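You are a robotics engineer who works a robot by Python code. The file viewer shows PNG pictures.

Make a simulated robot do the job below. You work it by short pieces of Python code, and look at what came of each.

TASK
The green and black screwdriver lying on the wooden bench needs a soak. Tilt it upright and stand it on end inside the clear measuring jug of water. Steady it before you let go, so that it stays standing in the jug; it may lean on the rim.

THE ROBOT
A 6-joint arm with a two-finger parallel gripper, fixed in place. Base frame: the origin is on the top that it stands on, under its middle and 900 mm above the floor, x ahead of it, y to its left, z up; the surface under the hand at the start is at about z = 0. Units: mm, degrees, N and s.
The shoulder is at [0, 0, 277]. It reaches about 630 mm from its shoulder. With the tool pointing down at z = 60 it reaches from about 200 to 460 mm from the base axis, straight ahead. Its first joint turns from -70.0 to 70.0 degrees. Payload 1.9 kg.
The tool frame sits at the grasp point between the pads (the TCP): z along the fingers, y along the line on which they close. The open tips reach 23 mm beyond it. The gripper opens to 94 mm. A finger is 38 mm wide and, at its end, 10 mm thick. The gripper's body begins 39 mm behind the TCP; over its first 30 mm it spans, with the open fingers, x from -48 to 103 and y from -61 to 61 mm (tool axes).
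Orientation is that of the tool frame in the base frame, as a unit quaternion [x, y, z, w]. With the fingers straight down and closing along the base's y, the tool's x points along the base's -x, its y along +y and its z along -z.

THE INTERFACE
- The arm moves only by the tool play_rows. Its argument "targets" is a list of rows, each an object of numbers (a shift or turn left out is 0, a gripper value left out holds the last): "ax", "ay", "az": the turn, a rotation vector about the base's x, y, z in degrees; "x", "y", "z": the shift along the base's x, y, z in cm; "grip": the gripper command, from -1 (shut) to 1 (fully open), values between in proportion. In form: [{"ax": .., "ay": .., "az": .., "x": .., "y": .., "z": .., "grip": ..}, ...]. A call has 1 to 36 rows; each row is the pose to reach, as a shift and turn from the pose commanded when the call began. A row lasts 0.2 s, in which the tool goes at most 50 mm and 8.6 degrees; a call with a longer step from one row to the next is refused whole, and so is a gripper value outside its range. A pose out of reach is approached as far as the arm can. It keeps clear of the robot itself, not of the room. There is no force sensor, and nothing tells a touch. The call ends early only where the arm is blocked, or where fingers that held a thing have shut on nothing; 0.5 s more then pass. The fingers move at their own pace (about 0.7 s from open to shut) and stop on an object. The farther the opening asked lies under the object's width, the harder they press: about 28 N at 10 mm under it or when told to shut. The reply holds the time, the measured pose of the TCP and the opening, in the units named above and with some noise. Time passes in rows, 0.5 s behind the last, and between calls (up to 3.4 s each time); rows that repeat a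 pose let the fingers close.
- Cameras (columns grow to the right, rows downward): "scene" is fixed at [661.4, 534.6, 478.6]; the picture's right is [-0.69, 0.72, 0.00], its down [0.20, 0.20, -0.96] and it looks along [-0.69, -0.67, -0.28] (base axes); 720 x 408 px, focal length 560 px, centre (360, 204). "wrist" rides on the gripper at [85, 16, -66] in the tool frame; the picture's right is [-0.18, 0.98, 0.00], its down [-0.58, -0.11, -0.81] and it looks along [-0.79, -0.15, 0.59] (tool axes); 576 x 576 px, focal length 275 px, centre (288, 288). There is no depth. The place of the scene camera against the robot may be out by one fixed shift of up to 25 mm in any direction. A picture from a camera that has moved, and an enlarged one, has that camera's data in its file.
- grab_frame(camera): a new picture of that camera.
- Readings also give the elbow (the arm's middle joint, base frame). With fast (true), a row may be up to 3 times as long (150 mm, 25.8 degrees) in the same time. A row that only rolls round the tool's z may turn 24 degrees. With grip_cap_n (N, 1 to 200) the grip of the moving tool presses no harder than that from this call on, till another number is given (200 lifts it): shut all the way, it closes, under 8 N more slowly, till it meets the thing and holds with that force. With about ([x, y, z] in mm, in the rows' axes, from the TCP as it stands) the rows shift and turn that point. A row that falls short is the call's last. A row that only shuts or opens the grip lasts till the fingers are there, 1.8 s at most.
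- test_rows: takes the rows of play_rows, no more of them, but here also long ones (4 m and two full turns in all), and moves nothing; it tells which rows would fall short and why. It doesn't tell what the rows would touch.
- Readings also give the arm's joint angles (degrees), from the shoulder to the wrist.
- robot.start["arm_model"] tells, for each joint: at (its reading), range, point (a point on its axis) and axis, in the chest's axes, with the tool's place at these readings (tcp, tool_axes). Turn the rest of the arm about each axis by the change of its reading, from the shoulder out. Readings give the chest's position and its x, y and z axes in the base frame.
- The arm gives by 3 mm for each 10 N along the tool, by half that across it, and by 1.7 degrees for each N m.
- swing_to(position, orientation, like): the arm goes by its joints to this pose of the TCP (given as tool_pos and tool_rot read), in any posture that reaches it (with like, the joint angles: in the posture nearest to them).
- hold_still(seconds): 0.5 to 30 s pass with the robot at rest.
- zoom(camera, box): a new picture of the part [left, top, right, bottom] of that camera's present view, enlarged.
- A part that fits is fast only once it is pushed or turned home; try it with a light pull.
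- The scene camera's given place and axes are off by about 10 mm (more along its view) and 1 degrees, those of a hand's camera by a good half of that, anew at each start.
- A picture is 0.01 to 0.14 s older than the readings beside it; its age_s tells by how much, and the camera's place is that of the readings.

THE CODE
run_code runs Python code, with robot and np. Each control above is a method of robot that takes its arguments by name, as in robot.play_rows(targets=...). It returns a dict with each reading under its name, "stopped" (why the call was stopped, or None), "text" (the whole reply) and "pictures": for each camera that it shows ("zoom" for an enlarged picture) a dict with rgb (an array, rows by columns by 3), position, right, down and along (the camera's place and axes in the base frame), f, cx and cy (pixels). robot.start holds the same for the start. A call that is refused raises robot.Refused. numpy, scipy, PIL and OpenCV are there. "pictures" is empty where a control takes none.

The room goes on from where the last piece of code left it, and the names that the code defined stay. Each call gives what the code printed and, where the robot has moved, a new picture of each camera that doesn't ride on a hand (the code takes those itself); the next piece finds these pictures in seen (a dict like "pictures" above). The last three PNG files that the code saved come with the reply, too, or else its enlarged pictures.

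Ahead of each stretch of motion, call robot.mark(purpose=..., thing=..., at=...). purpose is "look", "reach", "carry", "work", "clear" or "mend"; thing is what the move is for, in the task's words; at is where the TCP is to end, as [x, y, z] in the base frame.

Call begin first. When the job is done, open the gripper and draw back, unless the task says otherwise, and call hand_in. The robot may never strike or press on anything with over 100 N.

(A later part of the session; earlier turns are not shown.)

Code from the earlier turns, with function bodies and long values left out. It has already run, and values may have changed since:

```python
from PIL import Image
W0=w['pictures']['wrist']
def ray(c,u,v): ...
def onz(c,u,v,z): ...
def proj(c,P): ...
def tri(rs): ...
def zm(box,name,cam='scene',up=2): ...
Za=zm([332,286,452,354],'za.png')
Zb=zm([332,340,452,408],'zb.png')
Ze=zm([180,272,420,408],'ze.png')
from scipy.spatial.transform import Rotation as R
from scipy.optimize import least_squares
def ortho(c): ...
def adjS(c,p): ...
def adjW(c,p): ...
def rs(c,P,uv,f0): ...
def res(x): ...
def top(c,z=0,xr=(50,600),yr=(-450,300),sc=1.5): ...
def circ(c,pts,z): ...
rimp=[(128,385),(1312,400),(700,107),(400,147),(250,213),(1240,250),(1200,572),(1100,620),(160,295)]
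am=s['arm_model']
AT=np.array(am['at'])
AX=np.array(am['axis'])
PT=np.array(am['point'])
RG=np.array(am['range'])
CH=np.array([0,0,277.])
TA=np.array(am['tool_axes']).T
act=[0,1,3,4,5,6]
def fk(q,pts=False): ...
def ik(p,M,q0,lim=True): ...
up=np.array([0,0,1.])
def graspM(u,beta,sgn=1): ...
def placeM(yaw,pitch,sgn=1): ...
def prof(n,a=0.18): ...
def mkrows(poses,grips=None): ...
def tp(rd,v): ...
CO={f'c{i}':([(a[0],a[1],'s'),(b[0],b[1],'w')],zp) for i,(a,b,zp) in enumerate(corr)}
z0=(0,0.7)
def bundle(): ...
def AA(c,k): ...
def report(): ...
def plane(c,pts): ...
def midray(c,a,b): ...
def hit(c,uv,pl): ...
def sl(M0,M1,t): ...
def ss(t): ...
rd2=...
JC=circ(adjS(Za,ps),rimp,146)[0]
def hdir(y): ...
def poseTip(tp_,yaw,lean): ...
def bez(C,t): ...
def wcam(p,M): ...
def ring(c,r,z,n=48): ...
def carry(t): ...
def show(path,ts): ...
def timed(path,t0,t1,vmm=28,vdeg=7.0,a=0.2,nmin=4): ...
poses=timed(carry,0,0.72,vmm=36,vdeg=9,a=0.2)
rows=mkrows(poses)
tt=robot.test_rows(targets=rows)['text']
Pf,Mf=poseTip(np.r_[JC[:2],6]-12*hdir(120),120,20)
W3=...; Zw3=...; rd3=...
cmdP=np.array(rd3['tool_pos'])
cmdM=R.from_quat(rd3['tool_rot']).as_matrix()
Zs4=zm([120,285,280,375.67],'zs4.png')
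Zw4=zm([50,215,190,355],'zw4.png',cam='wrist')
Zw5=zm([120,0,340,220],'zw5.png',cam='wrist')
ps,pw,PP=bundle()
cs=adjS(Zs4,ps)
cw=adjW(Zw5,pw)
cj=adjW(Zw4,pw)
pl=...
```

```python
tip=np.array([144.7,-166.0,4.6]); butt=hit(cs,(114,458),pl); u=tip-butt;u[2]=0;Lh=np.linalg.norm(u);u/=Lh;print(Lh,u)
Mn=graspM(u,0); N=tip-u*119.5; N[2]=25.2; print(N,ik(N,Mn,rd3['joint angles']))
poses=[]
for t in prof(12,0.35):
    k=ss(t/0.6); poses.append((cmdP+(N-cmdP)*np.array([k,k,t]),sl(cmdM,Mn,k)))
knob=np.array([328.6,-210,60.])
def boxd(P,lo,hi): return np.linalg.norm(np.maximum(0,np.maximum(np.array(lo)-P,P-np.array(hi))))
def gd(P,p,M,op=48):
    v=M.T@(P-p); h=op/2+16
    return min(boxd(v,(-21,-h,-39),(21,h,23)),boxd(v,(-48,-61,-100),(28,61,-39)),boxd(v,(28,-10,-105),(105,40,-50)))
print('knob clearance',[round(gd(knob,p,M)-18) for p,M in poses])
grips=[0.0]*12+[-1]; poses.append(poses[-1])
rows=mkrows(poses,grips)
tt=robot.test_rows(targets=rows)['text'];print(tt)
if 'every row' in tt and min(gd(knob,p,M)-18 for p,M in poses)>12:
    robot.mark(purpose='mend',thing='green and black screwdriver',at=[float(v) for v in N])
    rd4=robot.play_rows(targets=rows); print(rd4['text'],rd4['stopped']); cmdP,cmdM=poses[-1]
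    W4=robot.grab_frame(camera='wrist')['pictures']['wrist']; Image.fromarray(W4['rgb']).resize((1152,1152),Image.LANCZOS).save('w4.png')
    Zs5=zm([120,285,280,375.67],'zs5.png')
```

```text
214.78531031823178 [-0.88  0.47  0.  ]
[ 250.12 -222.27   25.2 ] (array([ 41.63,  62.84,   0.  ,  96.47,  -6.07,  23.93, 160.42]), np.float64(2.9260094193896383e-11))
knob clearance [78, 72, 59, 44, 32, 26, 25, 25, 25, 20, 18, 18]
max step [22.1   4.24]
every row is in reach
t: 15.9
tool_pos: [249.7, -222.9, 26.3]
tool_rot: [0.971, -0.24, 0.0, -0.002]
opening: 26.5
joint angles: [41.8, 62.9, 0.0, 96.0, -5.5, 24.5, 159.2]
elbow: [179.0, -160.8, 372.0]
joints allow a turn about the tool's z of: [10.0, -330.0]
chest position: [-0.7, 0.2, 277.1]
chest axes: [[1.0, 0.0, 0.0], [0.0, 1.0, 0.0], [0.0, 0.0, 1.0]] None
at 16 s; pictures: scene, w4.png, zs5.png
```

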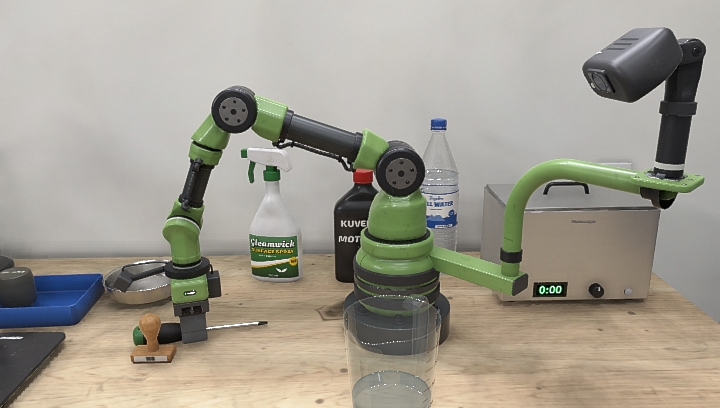

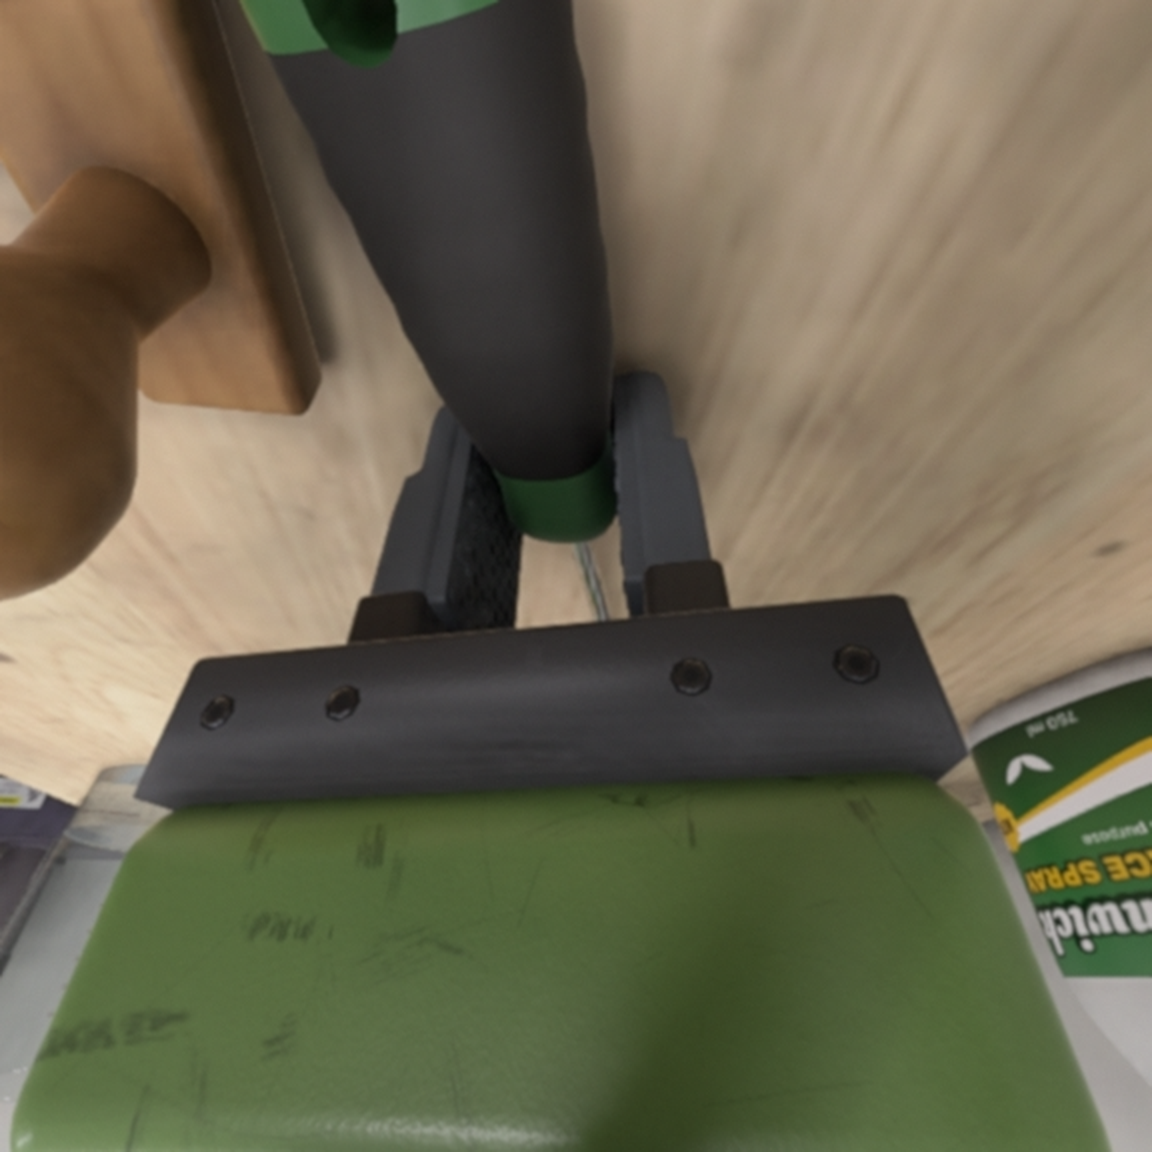

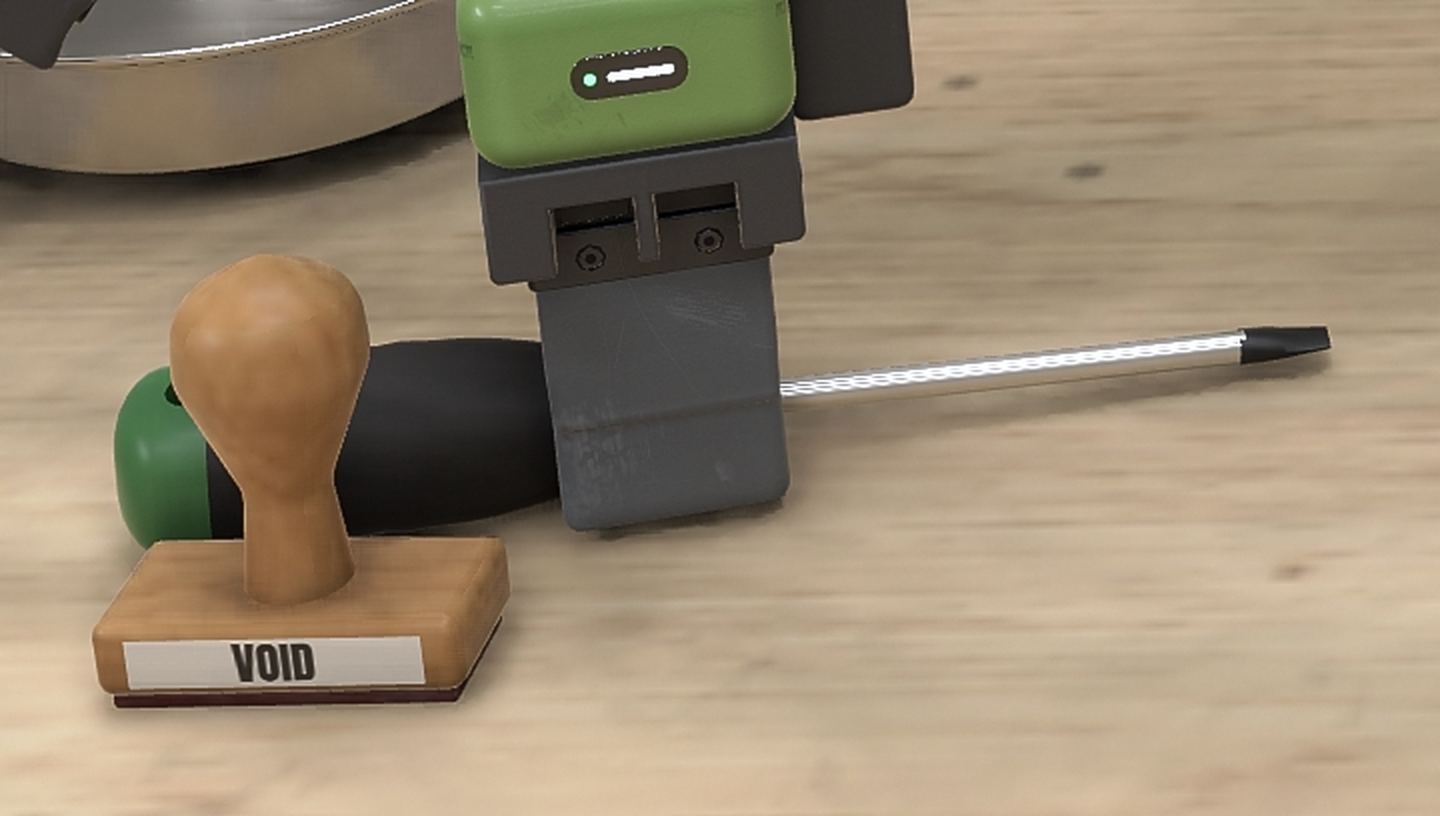

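```python
AXn=[a/np.linalg.norm(a) if np.linalg.norm(a)>0 else a for a in AX]
def fkb(Q):
    n=len(Q);Rm=np.tile(np.eye(3),(n,1,1));t=np.zeros((n,3))
    for j,i in enumerate(act):
        Ri=R.from_rotvec(np.radians(Q[:,j]-AT[i])[:,None]*AXn[i]).as_matrix()
        t=t+np.einsum('nij,nj->ni',Rm,PT[i]-Ri@PT[i]);Rm=Rm@Ri
    return Rm@np.array(am['tcp'])+t+CH,Rm@TA
from scipy.interpolate import BSpline
JC=np.array([183.6,148.8,60.0]);RIM=146.3
def boxdb(V,lo,hi): return np.linalg.norm(np.maximum(0,np.maximum(np.array(lo)-V,V-np.array(hi))),axis=1)+np.minimum(0,np.max(np.maximum(np.array(lo)-V,V-np.array(hi)),axis=1))
def gdb(Pt,P,M,h=33):
    V=np.einsum('nji,nj->ni',M,Pt-P)
    return np.min([boxdb(V,(-21,-h,-39),(38,h,27)),boxdb(V,(-48,-61,-100),(28,61,-39)),boxdb(V,(28,-10,-105),(105,40,-50)),boxdb(V,(-75,-17,-8),(0,17,29))],axis=0)
def plan(qs,qe,tipT,axT,K=12,n=61,tsplit=0.5,zt=7.0):
    kn=np.r_[[0]*3,np.linspace(0,1,K-2),[1]*3];ts=np.linspace(0,1,n);B=BSpline.design_matrix(ts,kn,3).toarray()
    qs=qs[act];qe=qe[act];gre=np.array([kn[i+1:i+4].mean() for i in range(K)])
    def ctrl(x): return np.vstack([qs,x.reshape(-1,6),qe])
    z00=(lambda P,M:(P+M@tipT)[0,2])(*fkb(qs[None]))
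    def res(x):
        Q=B@ctrl(x);P,M=fkb(Q);T=P+M@tipT;el=np.degrees(np.arcsin((M@axT)[:,2]));low=ts<=tsplit+1e-6
        dR=np.degrees(R.from_matrix(M[1:]@M[:-1].transpose(0,2,1)).as_rotvec())
        dj=np.hypot(*(T[:,:2]-JC[:2]).T)
        r=[np.diff(Q,axis=0).ravel()*.5,np.diff(Q,2,axis=0).ravel()*4,np.diff(P,axis=0).ravel()*.3,np.diff(P,2,axis=0).ravel()*2,dR.ravel()*.7,
           (T[low,2]-(z00+(zt-z00)*ss(ts[low]/.08)))*4,np.minimum(0,T[~low,2]-zt)*4,[min(0,el[low][-1]-66)*3],np.minimum(0,el[~low]-66)*1,
           np.minimum(0,gdb(knob,P,M)-18-25)*2,np.minimum(0,np.hypot(*T[:,:2].T)-170)*1,np.minimum(0,np.maximum(dj-100,T[:,2]-180))*1,
           np.minimum(0,Q[:,4]-25)*1,np.minimum(0,Q-(RG[act,0]+5)).ravel()*3,np.minimum(0,(RG[act,1]-5)-Q).ravel()*3]
        return np.concatenate(r)
    o=least_squares(res,(qs+(qe-qs)*gre[1:-1,None]).ravel(),max_nfev=80)
    sp=BSpline(kn,ctrl(o.x),3);print('cost',o.cost)
    def path(t): P,M=fkb(sp([t]));return P[0],M[0]
    for t in np.linspace(0,1,21):
        p,M=path(t);T=p+M@tipT;a=M@axT
        print(round(t,2),p.round(),'tip',T.round(1),'el',round(np.degrees(np.arcsin(a[2]))),'az',round(np.degrees(np.arctan2(a[1],a[0]))),'yz',round(np.degrees(np.arcsin(M[2,1]))),sp(t).round(),'knob',round(gdb(knob,p[None],M[None])[0]-18))
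    return path
psi=-48;u2=-hdir(psi);tip2=np.array([135,-163,4.6])
Mg=graspM(u2,0);G=tip2-u2*180.5;G[2]=24.5
tipT=Mg.T@(tip2-G);buttT=Mg.T@(np.r_[(tip2-u2*215.5)[:2],17.3]-G);axT=(buttT-tipT)/np.linalg.norm(buttT-tipT);b0=np.degrees(np.arctan2(-axT[2],axT[0]));print(G,tipT,buttT,b0)
qg,e=ik(G,Mg,rd2['joint angles']);Pa,Ma=poseTip(np.r_[JC[:2],185]-10*hdir(115),115,12);qa,e2=ik(Pa,Ma,[-5,12,0,112,17,120,8]);print(qg,e,qa,e2)
path=plan(qg,qa,tipT,axT)
cn=G+Mg@np.array([20,38,0]);print('dish gap',np.hypot(*(cn[:2]-[224,-438]))-80)
```

```text
[ 255.78 -297.14   24.5 ] [-180.5    0.    19.9] [35.   0.   7.2] 3.37269490305626
[ 49.28  70.76   0.    72.42 -11.1   42.78 167.64] 1.976878127652452e-13 [ -4.64  11.83   0.   119.55  26.47 115.81   6.29] 1.3438347332968267e-13
cost 693.6275262384511
0.0 [ 256. -297.   24.] tip [ 135.  -163.     4.6] el 3 az -48 yz 0 [ 49.  71.  72. -11.  43. 168.] knob 34
0.05 [ 253. -284.   25.] tip [ 108.4 -175.6    6.2] el 3 az -37 yz -6 [ 51.  70.  76.  -1.  43. 147.] knob 31
0.1 [ 249. -269.   31.] tip [  88.3 -187.2    7. ] el 5 az -26 yz -12 [ 53.  68.  80.   7.  45. 126.] knob 30
0.15 [ 244. -252.   42.] tip [  75.2 -195.2    7.1] el 8 az -18 yz -19 [ 54.  66.  84.  15.  49. 106.] knob 27
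0.2 [ 240. -232.   58.] tip [  69.1 -198.     7. ] el 14 az -10 yz -24 [56. 63. 89. 20. 54. 89.] knob 27
0.25 [ 237. -211.   78.] tip [  70.5 -195.2    7. ] el 20 az -4 yz -28 [57. 60. 93. 24. 60. 73.] knob 28
0.3 [ 235. -188.  100.] tip [  79.7 -186.8    7. ] el 29 az 2 yz -30 [57. 57. 98. 26. 67. 57.] knob 29
0.35 [ 235. -163.  124.] tip [  96.6 -172.9    7. ] el 38 az 6 yz -30 [ 57.  54. 102.  27.  75.  43.] knob 60
0.4 [ 237. -138.  145.] tip [ 119.8 -154.7    7. ] el 47 az 11 yz -27 [ 57.  52. 106.  28.  82.  29.] knob 87
0.45 [ 238. -114.  163.] tip [ 146.7 -134.4    6.9] el 57 az 17 yz -22 [ 55.  51. 110.  28.  88.  16.] knob 88
0.5 [239. -89. 175.] tip [ 174.  -113.1    7.5] el 65 az 25 yz -15 [ 52.  50. 113.  27.  93.   4.] knob 93
0.55 [239. -64. 190.] tip [197.  -90.8  15. ] el 72 az 38 yz -10 [ 48.  48. 115.  26.  96.  -5.] knob 109
0.6 [238. -39. 211.] tip [211.6 -68.8  33.3] el 75 az 54 yz -6 [ 44.  44. 118.  25.  99.  -9.] knob 132
0.65 [235. -14. 236.] tip [219.4 -47.5  58.2] el 75 az 69 yz -3 [ 39.  38. 120.  23. 102.  -9.] knob 164
0.7 [231.  12. 263.] tip [225.4 -26.6  85.4] el 75 az 83 yz -1 [ 33.  31. 121.  21. 105.  -8.] knob 203
0.75 [226.  37. 289.] tip [231.2  -5.1 112.7] el 74 az 97 yz 1 [ 27.  25. 122.  21. 107.  -7.] knob 245
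0.8 [219.  63. 314.] tip [236.5  17.7 139.3] el 72 az 109 yz 4 [ 21.  18. 121.  20. 110.  -4.] knob 287
0.85 [210.  88. 336.] tip [238.4  43.5 162.7] el 70 az 119 yz 6 [ 15.  13. 120.  21. 111.  -2.] knob 325
0.9 [200. 114. 352.] tip [231.5  73.8 178. ] el 71 az 125 yz 6 [  9.  11. 120.  22. 113.   1.] knob 353
0.95 [188. 140. 360.] tip [213.3 107.1 183.6] el 74 az 124 yz 4 [  2.  10. 119.  24. 114.   4.] knob 374
1.0 [176. 166. 364.] tip [187.8 139.7 185. ] el 78 az 115 yz 0 [ -5.  12. 120.  26. 116.   6.] knob 393
dish gap 21.986048490800997
at 16 s; pictures: none, as the robot has not moved
```

```python
def plan(qs,qe,tipT,axT,K=14,n=81,tsplit=0.55,zt=7.0):
    kn=np.r_[[0]*3,np.linspace(0,1,K-2),[1]*3];ts=np.linspace(0,1,n);B=BSpline.design_matrix(ts,kn,3).toarray()
    qs=qs[act];qe=qe[act];gre=np.array([kn[i+1:i+4].mean() for i in range(K)])
    def ctrl(x): return np.vstack([qs,x.reshape(-1,6),qe])
    z00=(lambda P,M:(P+M@tipT)[0,2])(*fkb(qs[None]))
    FC=np.array([[a,b,23] for a in (-19,19) for b in (-27,27)]).T
    def res(x):
        Q=B@ctrl(x);P,M=fkb(Q);T=P+M@tipT;el=np.degrees(np.arcsin((M@axT)[:,2]));low=ts<=tsplit+1e-6
        dR=np.degrees(R.from_matrix(M[1:]@M[:-1].transpose(0,2,1)).as_rotvec())
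        dj=np.hypot(*(T[:,:2]-JC[:2]).T);fz=(P[:,2:3]+(M@FC)[:,2,:])
        r=[np.diff(Q,axis=0).ravel()*.5,np.diff(Q,2,axis=0).ravel()*5,np.diff(P,axis=0).ravel()*.3,np.diff(P,2,axis=0).ravel()*3,dR.ravel()*.7,np.diff(T,axis=0).ravel()*.3,
           (T[low,2]-(z00+(zt-z00)*ss(ts[low]/.08)))*4,np.minimum(0,T[~low,2]-zt)*4,[min(0,el[low][-1]-70)*3],np.minimum(0,el[~low]-70)*1,
           np.minimum(0,gdb(knob,P,M)-18-25)*2,np.minimum(0,np.hypot(*T[:,:2].T)-170)*1,np.minimum(0,np.maximum(dj-100,T[:,2]-180))*1,
           np.minimum(0,Q[:,4]-28)*1,np.minimum(0,Q-(RG[act,0]+4)).ravel()*3,np.minimum(0,(RG[act,1]-4)-Q).ravel()*3,
           np.degrees(M[:,2,1])*.18,np.minimum(0,fz-(1.4+np.minimum(ts*250,40))[:,None]).ravel()*2]
        return np.concatenate(r)
    o=least_squares(res,(qs+(qe-qs)*gre[1:-1,None]).ravel(),max_nfev=100)
    sp=BSpline(kn,ctrl(o.x),3);print('cost',o.cost)
    def path(t): P,M=fkb(sp([t]));return P[0],M[0]
    for t in np.linspace(0,1,21):
        p,M=path(t);T=p+M@tipT;a=M@axT
        print(round(t,2),p.round(),'tip',T.round(1),'el',round(np.degrees(np.arcsin(a[2]))),'az',round(np.degrees(np.arctan2(a[1],a[0]))),'yz',round(np.degrees(np.arcsin(M[2,1]))),sp(t).round(),'knob',round(gdb(knob,p[None],M[None])[0]-18),'fz',round((p[2]+(M@FC)[2]).min()))
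    return path
psi=-46;u2=-hdir(psi);tip2=np.array([132,-168,4.6])
Mg=graspM(u2,0);G=tip2-u2*180.5;G[2]=24.5
qg,e=ik(G,Mg,rd2['joint angles']);print(G,qg,e)
path=plan(qg,qa,tipT,axT)
cn=G+Mg@np.array([20,38,0]);print('dish gap',np.hypot(*(cn[:2]-[224,-438]))-80)
```

```text
[ 257.39 -297.84   24.5 ] [ 49.17  71.04   0.    71.63 -11.26  43.37 165.59] 3.4277282568626545e-13
cost 852.9001874853961
0.0 [ 257. -298.   24.] tip [ 132.  -168.     4.6] el 3 az -46 yz 0 [ 49.  71.  72. -11.  43. 166.] knob 33 fz 1
0.05 [ 264. -296.   42.] tip [ 122.6 -187.5    6.2] el 8 az -37 yz -5 [ 51.  67.  77.   1.  38. 147.] knob 38 fz 15
0.1 [ 269. -291.   60.] tip [ 118.  -205.7    7.1] el 14 az -29 yz -8 [ 52.  63.  82.  14.  35. 127.] knob 47 fz 30
0.15 [ 273. -284.   77.] tip [ 117.7 -222.1    7. ] el 20 az -21 yz -9 [ 53.  59.  87.  27.  34. 107.] knob 34 fz 46
0.2 [ 275. -273.   93.] tip [ 120.4 -233.9    7. ] el 25 az -14 yz -9 [54. 55. 92. 38. 36. 87.] knob 26 fz 61
0.25 [ 277. -256.  109.] tip [ 127.  -239.6    7. ] el 31 az -6 yz -9 [55. 52. 97. 47. 39. 68.] knob 29 fz 75
0.3 [ 277. -234.  124.] tip [ 137.8 -239.4    7. ] el 37 az 3 yz -9 [ 55.  49. 102.  52.  45.  51.] knob 39 fz 91
0.35 [ 274. -209.  139.] tip [ 151.9 -231.6    7. ] el 44 az 11 yz -8 [ 56.  47. 108.  55.  53.  35.] knob 45 fz 106
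0.4 [ 270. -182.  154.] tip [ 168.8 -214.6    6.9] el 51 az 19 yz -7 [ 57.  45. 112.  55.  61.  22.] knob 52 fz 122
0.45 [ 265. -154.  167.] tip [ 186.4 -191.2    7.2] el 59 az 26 yz -5 [ 57.  45. 116.  53.  70.  10.] knob 68 fz 136
0.5 [ 260. -128.  175.] tip [ 201.6 -165.2    6.7] el 65 az 34 yz -4 [ 56.  45. 119.  49.  78.  -0.] knob 84 fz 145
0.55 [ 254. -100.  181.] tip [ 212.1 -135.9    7.8] el 70 az 42 yz -3 [ 54.  46. 121.  45.  84.  -7.] knob 96 fz 153
0.6 [247. -73. 191.] tip [ 217.5 -104.2   15. ] el 73 az 49 yz -3 [ 51.  45. 123.  40.  89. -11.] knob 110 fz 164
0.65 [241. -45. 211.] tip [220.  -75.5  32.9] el 75 az 58 yz -2 [ 47.  42. 124.  35.  93. -13.] knob 137 fz 184
0.7 [234. -16. 238.] tip [220.9 -51.7  60.9] el 75 az 70 yz -1 [ 41.  35. 126.  30.  97. -11.] knob 171 fz 213
0.75 [227.  13. 269.] tip [220.  -28.1  92.3] el 74 az 81 yz -1 [ 35.  27. 126.  26. 101.  -7.] knob 212 fz 243
0.8 [219.  43. 299.] tip [218.4  -2.9 123.1] el 73 az 90 yz 0 [ 28.  20. 126.  23. 105.  -3.] knob 256 fz 273
0.85 [209.  72. 326.] tip [218.2  23.2 151.7] el 71 az 100 yz 1 [ 20.  14. 124.  22. 109.   1.] knob 302 fz 299
0.9 [199. 102. 348.] tip [216.   54.9 173.6] el 71 az 109 yz 2 [ 12.  10. 122.  21. 112.   5.] knob 343 fz 321
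0.95 [187. 134. 359.] tip [205.1  95.6 182.9] el 74 az 114 yz 1 [  4.   9. 121.  23. 114.   6.] knob 371 fz 333
1.0 [176. 166. 364.] tip [187.8 139.7 185. ] el 78 az 115 yz 0 [ -5.  12. 120.  26. 116.   6.] knob 393 fz 340
dish gap 21.356930382239497
at 16 s; pictures: none, as the robot has not moved
```

```python
psi=-44;u2=-hdir(psi);tip2=np.array([130,-172,4.6])
Mg=graspM(u2,0);G=tip2-u2*180.5;G[2]=24.6;N2=tip2-u2*119.5;N2[2]=25.2
print(ik(N2,Mg,rd4['joint angles']),ik(G,Mg,rd4['joint angles']))
poses=[(N+(N2-N)*t+up*4*np.sin(np.pi*t)**.6*(t<.9999),sl(Mn,Mg,t)) for t in prof(7,0.4)];grips=[None]*7
poses+=[(N2,Mg)];grips+=[0.064]
poses+=[(N2+(G-N2)*t+up*1.5*np.sin(np.pi*t),Mg) for t in prof(6,0.4)];grips+=[None]*6
rows=mkrows(poses,grips)
tt=robot.test_rows(targets=rows)['text'];print(tt,[round(gd(knob,p,M)-18) for p,M in poses])
if 'every row' in tt:
    robot.mark(purpose='mend',thing='green and black screwdriver',at=[float(v) for v in G])
    rd5=robot.play_rows(targets=rows); print(rd5['text'],rd5['stopped']); cmdP,cmdM=poses[-1]
    W5=robot.grab_frame(camera='wrist')['pictures']['wrist']; Image.fromarray(W5['rgb']).resize((1152,1152),Image.LANCZOS).save('w5.png')
    Zs6=zm([125,275,285,365.67],'zs6.png')
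```

```text
(array([ 49.74,  62.79,   0.  ,  96.63,  -6.03,  23.79, 168.25]), np.float64(3.0686619028365053e-13)) (array([ 48.86,  71.25,   0.  ,  71.01, -11.39,  43.85, 163.76]), np.float64(2.35705821154263e-13))
max step [15.66  3.52]
every row is in reach [18, 18, 19, 23, 29, 35, 36, 36, 35, 32, 32, 32, 32, 32]
t: 19.3
tool_pos: [260.6, -297.9, 25.7]
tool_rot: [0.928, -0.373, -0.001, -0.002]
opening: 49.6
joint angles: [48.9, 71.4, 0.0, 70.5, -11.4, 44.6, 163.2]
elbow: [166.7, -194.4, 337.1]
joints allow a turn about the tool's z of: [10.0, -330.0]
chest position: [-0.7, 0.2, 277.1]
chest axes: [[1.0, 0.0, 0.0], [0.0, 1.0, 0.0], [0.0, 0.0, 1.0]] None
at 19 s; pictures: scene, w5.png, zs6.png
```

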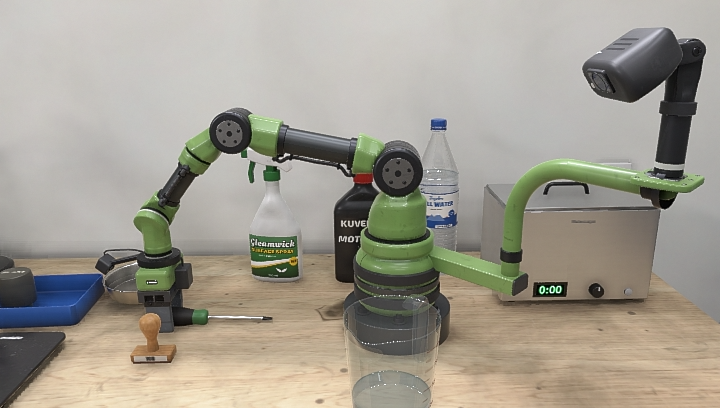

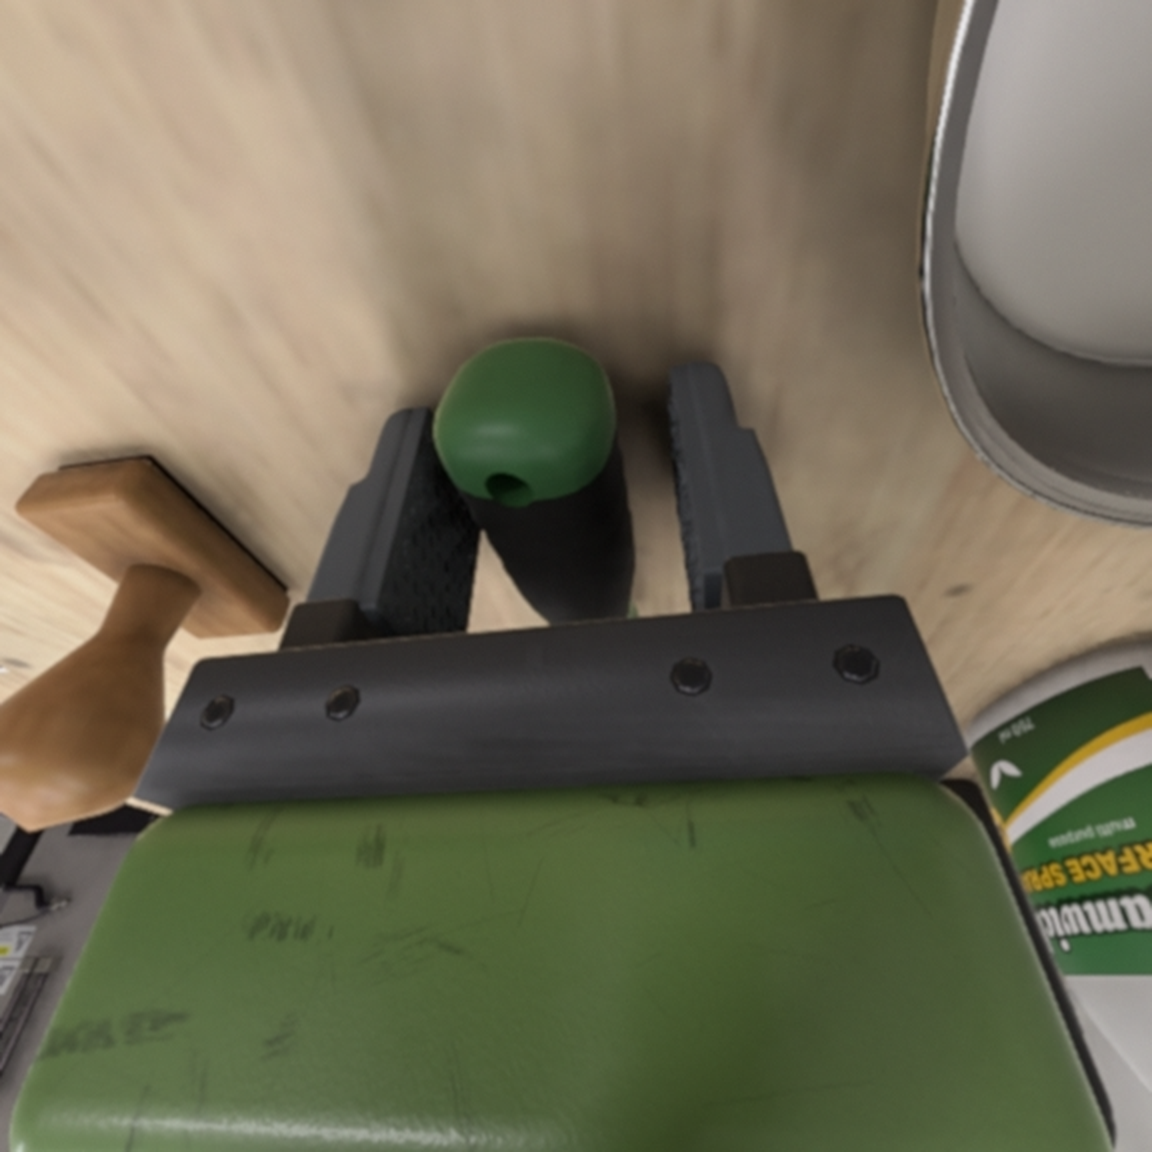

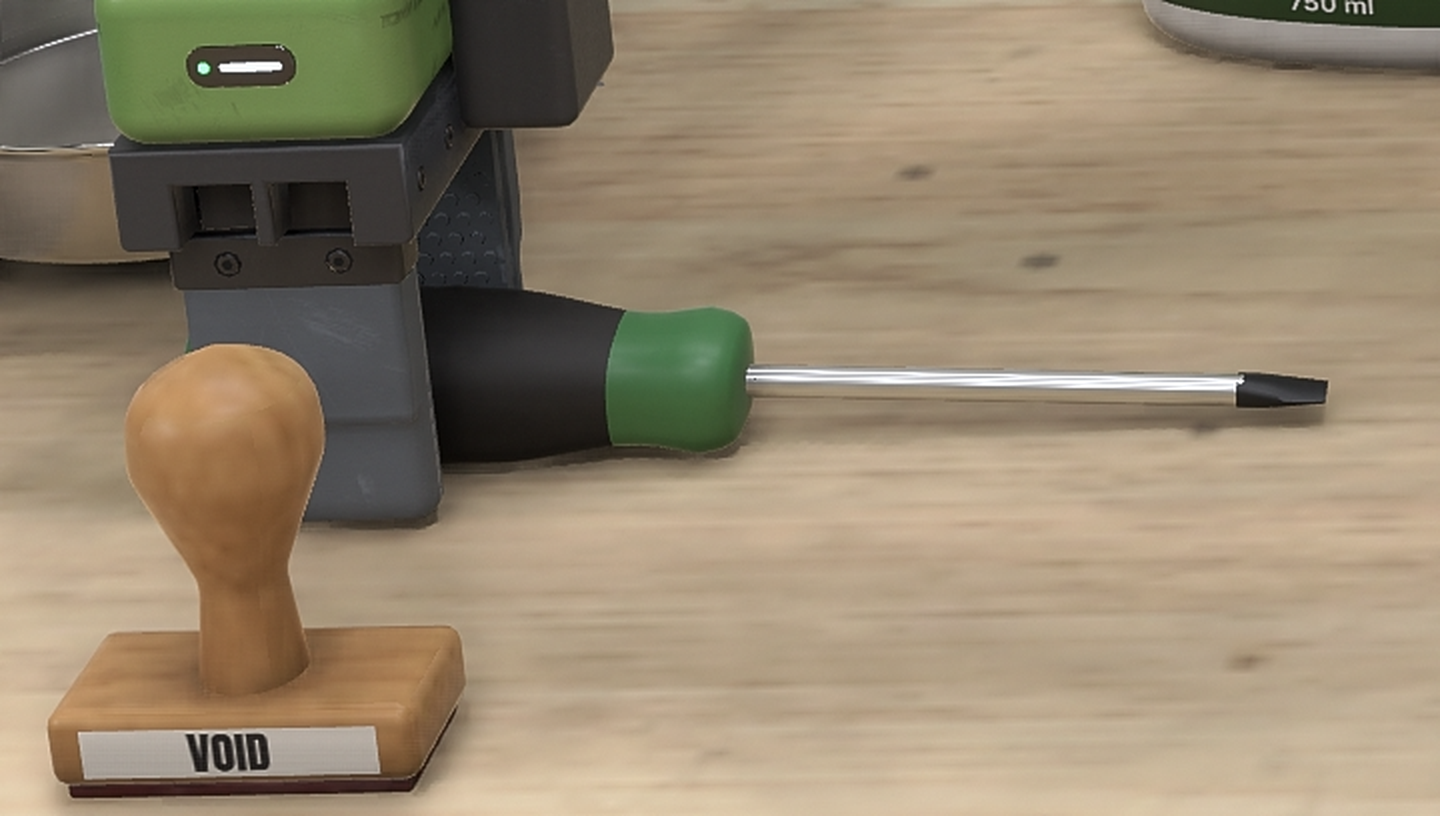

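```python
print('tip',onz(adjS(Zs6,ps),1328/2,391/2,4.6))
qg,e=ik(G,Mg,rd5['joint angles'])
tipT=np.array([-181.,0,20.5]);buttT=np.array([34.5,0,7.8])
path=plan(qg,qa,tipT,axT,zt=8.0)
seg=timed(path,0,0.12,vmm=20,vdeg=6,a=0.4)
poses=[(G,Mg)]+seg;grips=[-1]+[-1]*len(seg);print(len(seg))
rows=mkrows(poses,grips)
tt=robot.test_rows(targets=rows)['text'];print(tt)
Pf,Mf=poseTip(np.r_[JC[:2],4]-7*hdir(115),115,18)
if 'every row' in tt:
    robot.mark(purpose='carry',thing='green and black screwdriver',at=[float(v) for v in Pf])
    rd6=robot.play_rows(targets=rows); print(rd6['text'],rd6['stopped']); cmdP,cmdM=poses[-1];print(cmdP)
    if rd6['stopped']: cmdP=np.array(rd6['tool_pos']);cmdM=R.from_quat(rd6['tool_rot']).as_matrix()
    W6=robot.grab_frame(camera='wrist')['pictures']['wrist']; Image.fromarray(W6['rgb']).resize((1152,1152),Image.LANCZOS).save('w6.png')
    Zs7=zm([110,255,290,357],'zs7.png')
    print('expected tip px',2*proj(adjS(Zs7,ps),tp(rd6,tipT)),tp(rd6,tipT))
```

```text
tip [ 129.5  -172.87    4.6 ]
cost 875.3004744814089
0.0 [ 260. -297.   25.] tip [ 129.6 -171.7    4.1] el 3 az -44 yz 0 [ 49.  71.  71. -11.  44. 164.] knob 32 fz 2
0.05 [ 266. -295.   43.] tip [ 120.5 -190.4    6.6] el 8 az -35 yz -5 [ 51.  67.  77.   1.  39. 145.] knob 38 fz 16
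0.1 [ 270. -290.   62.] tip [ 116.2 -207.8    8.2] el 14 az -28 yz -8 [ 52.  62.  82.  14.  36. 125.] knob 45 fz 32
0.15 [ 273. -282.   80.] tip [ 116.3 -223.6    7.9] el 20 az -20 yz -9 [ 53.  58.  88.  27.  35. 105.] knob 32 fz 48
0.2 [ 275. -270.   96.] tip [ 119.3 -234.3    8. ] el 26 az -12 yz -9 [54. 55. 93. 38. 36. 85.] knob 25 fz 64
0.25 [ 276. -251.  112.] tip [ 126.3 -238.3    8. ] el 32 az -4 yz -9 [55. 51. 99. 47. 40. 66.] knob 31 fz 78
0.3 [ 275. -228.  127.] tip [ 137.4 -236.5    8. ] el 38 az 4 yz -9 [ 55.  48. 104.  53.  46.  49.] knob 40 fz 93
0.35 [ 273. -201.  142.] tip [ 151.6 -227.3    8. ] el 44 az 13 yz -8 [ 56.  46. 109.  55.  53.  34.] knob 46 fz 108
0.4 [ 268. -173.  156.] tip [ 168.4 -208.6    7.9] el 51 az 21 yz -7 [ 56.  44. 114.  55.  61.  20.] knob 55 fz 124
0.45 [ 263. -145.  169.] tip [ 185.9 -183.5    8.2] el 59 az 28 yz -5 [ 56.  44. 118.  53.  70.   8.] knob 75 fz 138
0.5 [ 258. -117.  176.] tip [ 201.  -156.6    7.6] el 65 az 36 yz -4 [ 55.  44. 120.  49.  78.  -1.] knob 92 fz 147
0.55 [252. -89. 183.] tip [ 211.5 -125.8    8.9] el 70 az 44 yz -3 [ 53.  45. 122.  44.  84.  -8.] knob 100 fz 155
0.6 [245. -61. 195.] tip [216.8 -91.2  17.6] el 74 az 50 yz -3 [ 50.  45. 124.  39.  89. -12.] knob 119 fz 168
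0.65 [239. -33. 218.] tip [219.  -59.7  38.8] el 76 az 57 yz -3 [ 45.  41. 126.  35.  95. -13.] knob 147 fz 192
0.7 [232.  -4. 251.] tip [219.5 -33.7  71.4] el 77 az 69 yz -2 [ 39.  33. 127.  30. 100. -11.] knob 184 fz 225
0.75 [224.  25. 286.] tip [218.8  -8.9 107.2] el 76 az 81 yz -1 [ 33.  24. 127.  26. 105.  -7.] knob 230 fz 261
0.8 [216.  54. 319.] tip [217.2  17.7 140.7] el 75 az 91 yz 0 [ 26.  17. 126.  24. 110.  -2.] knob 276 fz 294
0.85 [207.  83. 345.] tip [214.1  46.  167.1] el 75 az 100 yz 1 [ 19.  11. 124.  23. 113.   2.] knob 318 fz 319
0.9 [196. 111. 361.] tip [208.6  76.1 183. ] el 75 az 108 yz 2 [ 11.   9. 122.  23. 115.   4.] knob 352 fz 335
0.95 [186. 139. 366.] tip [198.8 108.1 186.8] el 76 az 112 yz 1 [  3.  10. 121.  25. 116.   6.] knob 375 fz 341
1.0 [176. 166. 364.] tip [187.6 140.1 184.4] el 78 az 115 yz 0 [ -5.  12. 120.  26. 116.   6.] knob 393 fz 340
8
max step [9.61 5.13]
every row is in reach
t: 21.8
tool_pos: [271.6, -287.5, 69.8]
tool_rot: [0.971, -0.197, 0.129, -0.053]
opening: 33.0
joint angles: [52.6, 60.7, 0.0, 84.1, 19.1, 35.9, 117.3]
elbow: [143.7, -188.9, 382.0]
joints allow a turn about the tool's z of: [50.0, -290.0]
chest position: [-0.7, 0.2, 277.1]
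chest axes: [[1.0, 0.0, 0.0], [0.0, 1.0, 0.0], [0.0, 0.0, 1.0]] None
[ 271.25 -287.06   69.41]
expected tip px [1233.16  409.76] [ 116.21 -214.79    8.58]
at 22 s; pictures: scene, w6.png, zs7.png
```

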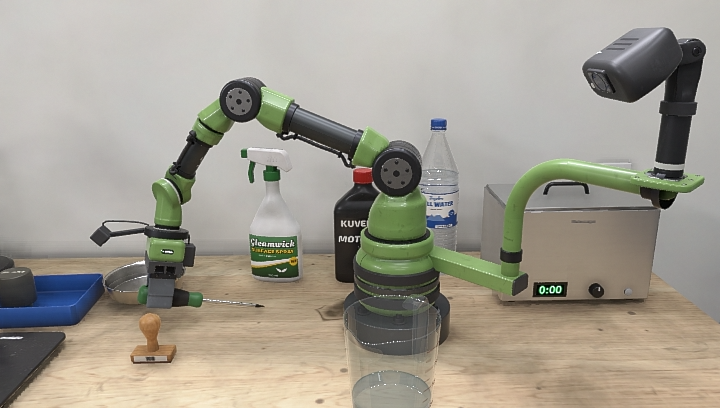

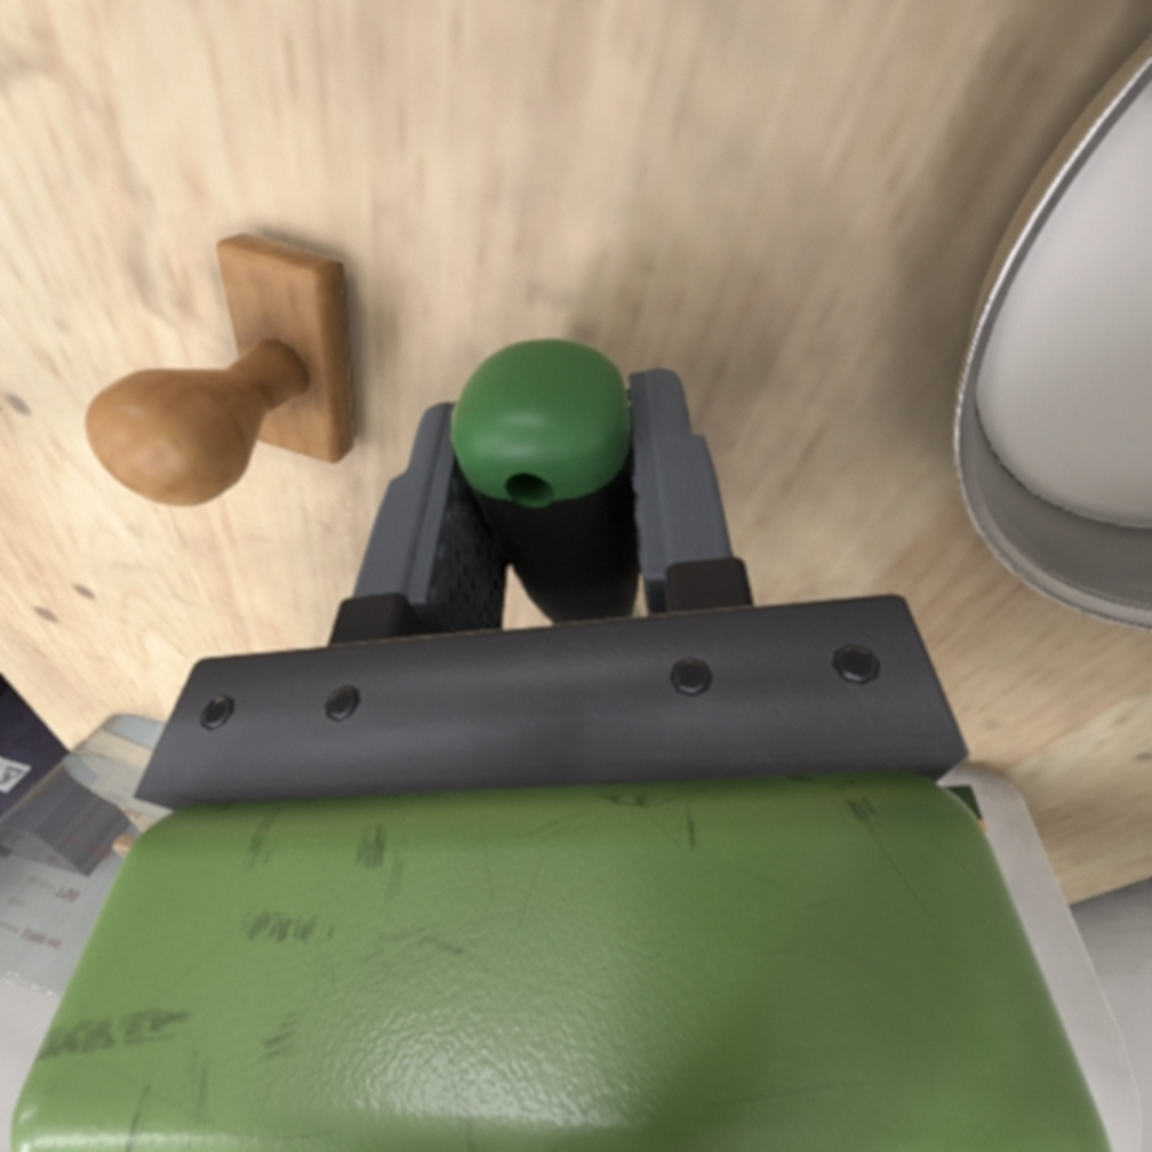

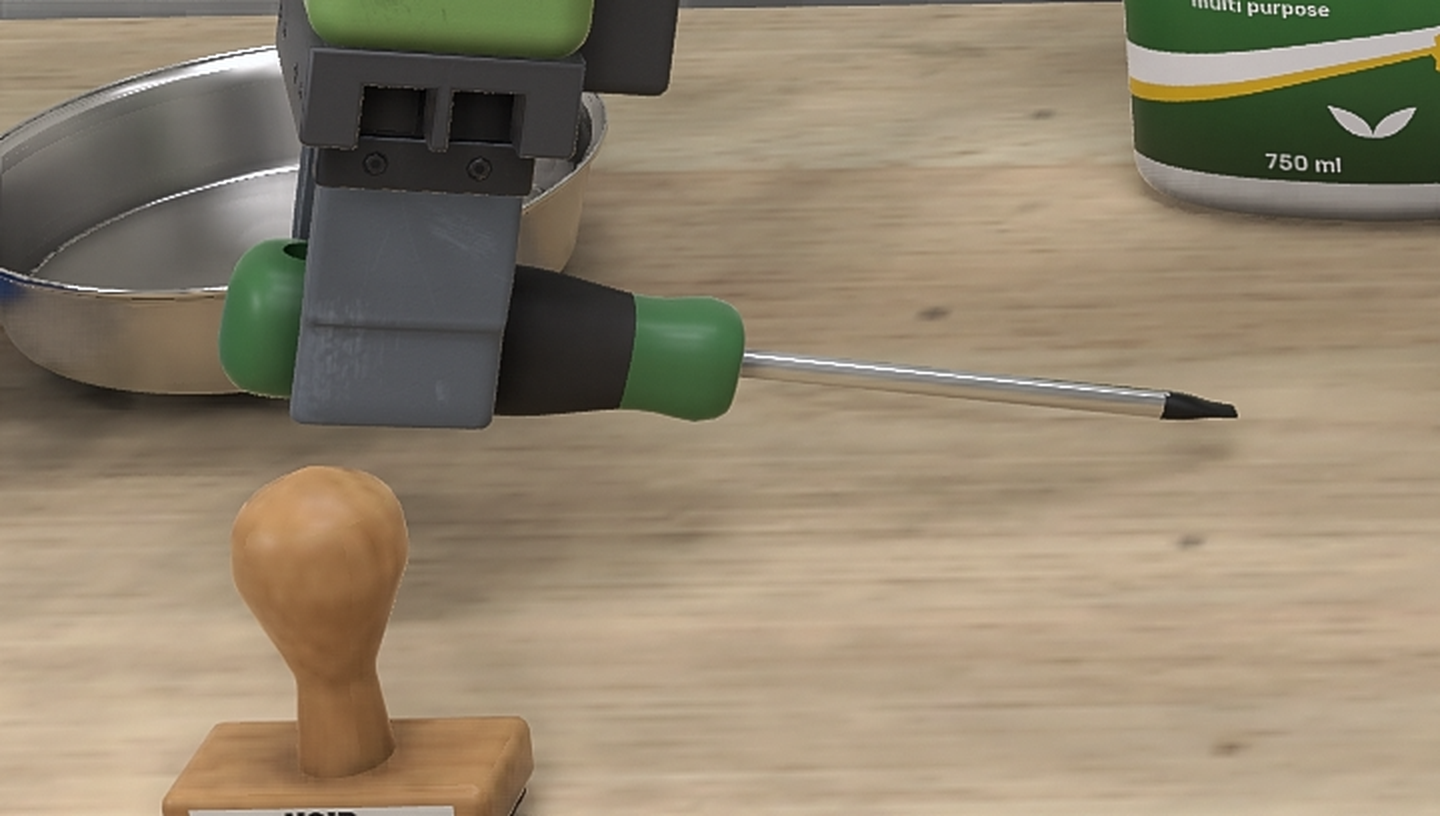

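```python
poses=timed(path,0.12,1.0,vmm=27,vdeg=7.8,a=0.16);print(len(poses))
rows=mkrows(poses,[-1]*len(poses))
tt=robot.test_rows(targets=rows)['text'];print(tt)
if 'every row' in tt:
    rd7=robot.play_rows(targets=rows); print(rd7['text'],rd7['stopped']); cmdP,cmdM=poses[-1];print(cmdP,R.from_matrix(cmdM).as_quat())
    if rd7['stopped']: cmdP=np.array(rd7['tool_pos']);cmdM=R.from_quat(rd7['tool_rot']).as_matrix()
    W7=robot.grab_frame(camera='wrist')['pictures']['wrist']; Image.fromarray(W7['rgb']).resize((1152,1152),Image.LANCZOS).save('w7.png')
    Zs8=zm([200,100,620,338],'zs8.png')
    Zs9=zm([332,276,452,344],'zs9.png')
    print('expected tip px',2*proj(adjS(Zs9,ps),tp(rd7,tipT)),tp(rd7,tipT),2*proj(adjS(Zs8,ps),tp(rd7,buttT)))
```

```text
35
max step [23.58  6.23]
every row is in reach
t: 29.1
tool_pos: [176.1, 165.7, 364.1]
tool_rot: [0.424, 0.671, 0.327, -0.513]
opening: 33.0
joint angles: [-4.5, 12.0, 0.0, 119.4, 26.3, 116.3, 5.7]
elbow: [76.6, 7.7, 524.0]
joints allow a turn about the tool's z of: [160.0, -170.0]
chest position: [-0.7, 0.2, 277.1]
chest axes: [[1.0, 0.0, 0.0], [0.0, 1.0, 0.0], [0.0, 0.0, 1.0]] None
[175.71 165.71 364.32] [ 0.43  0.67  0.33 -0.51]
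expected tip px [640.31 139.16] [188.34 141.35 183.99] [772.53  39.78]
at 29 s; pictures: scene, w7.png, zs8.png, zs9.png
```

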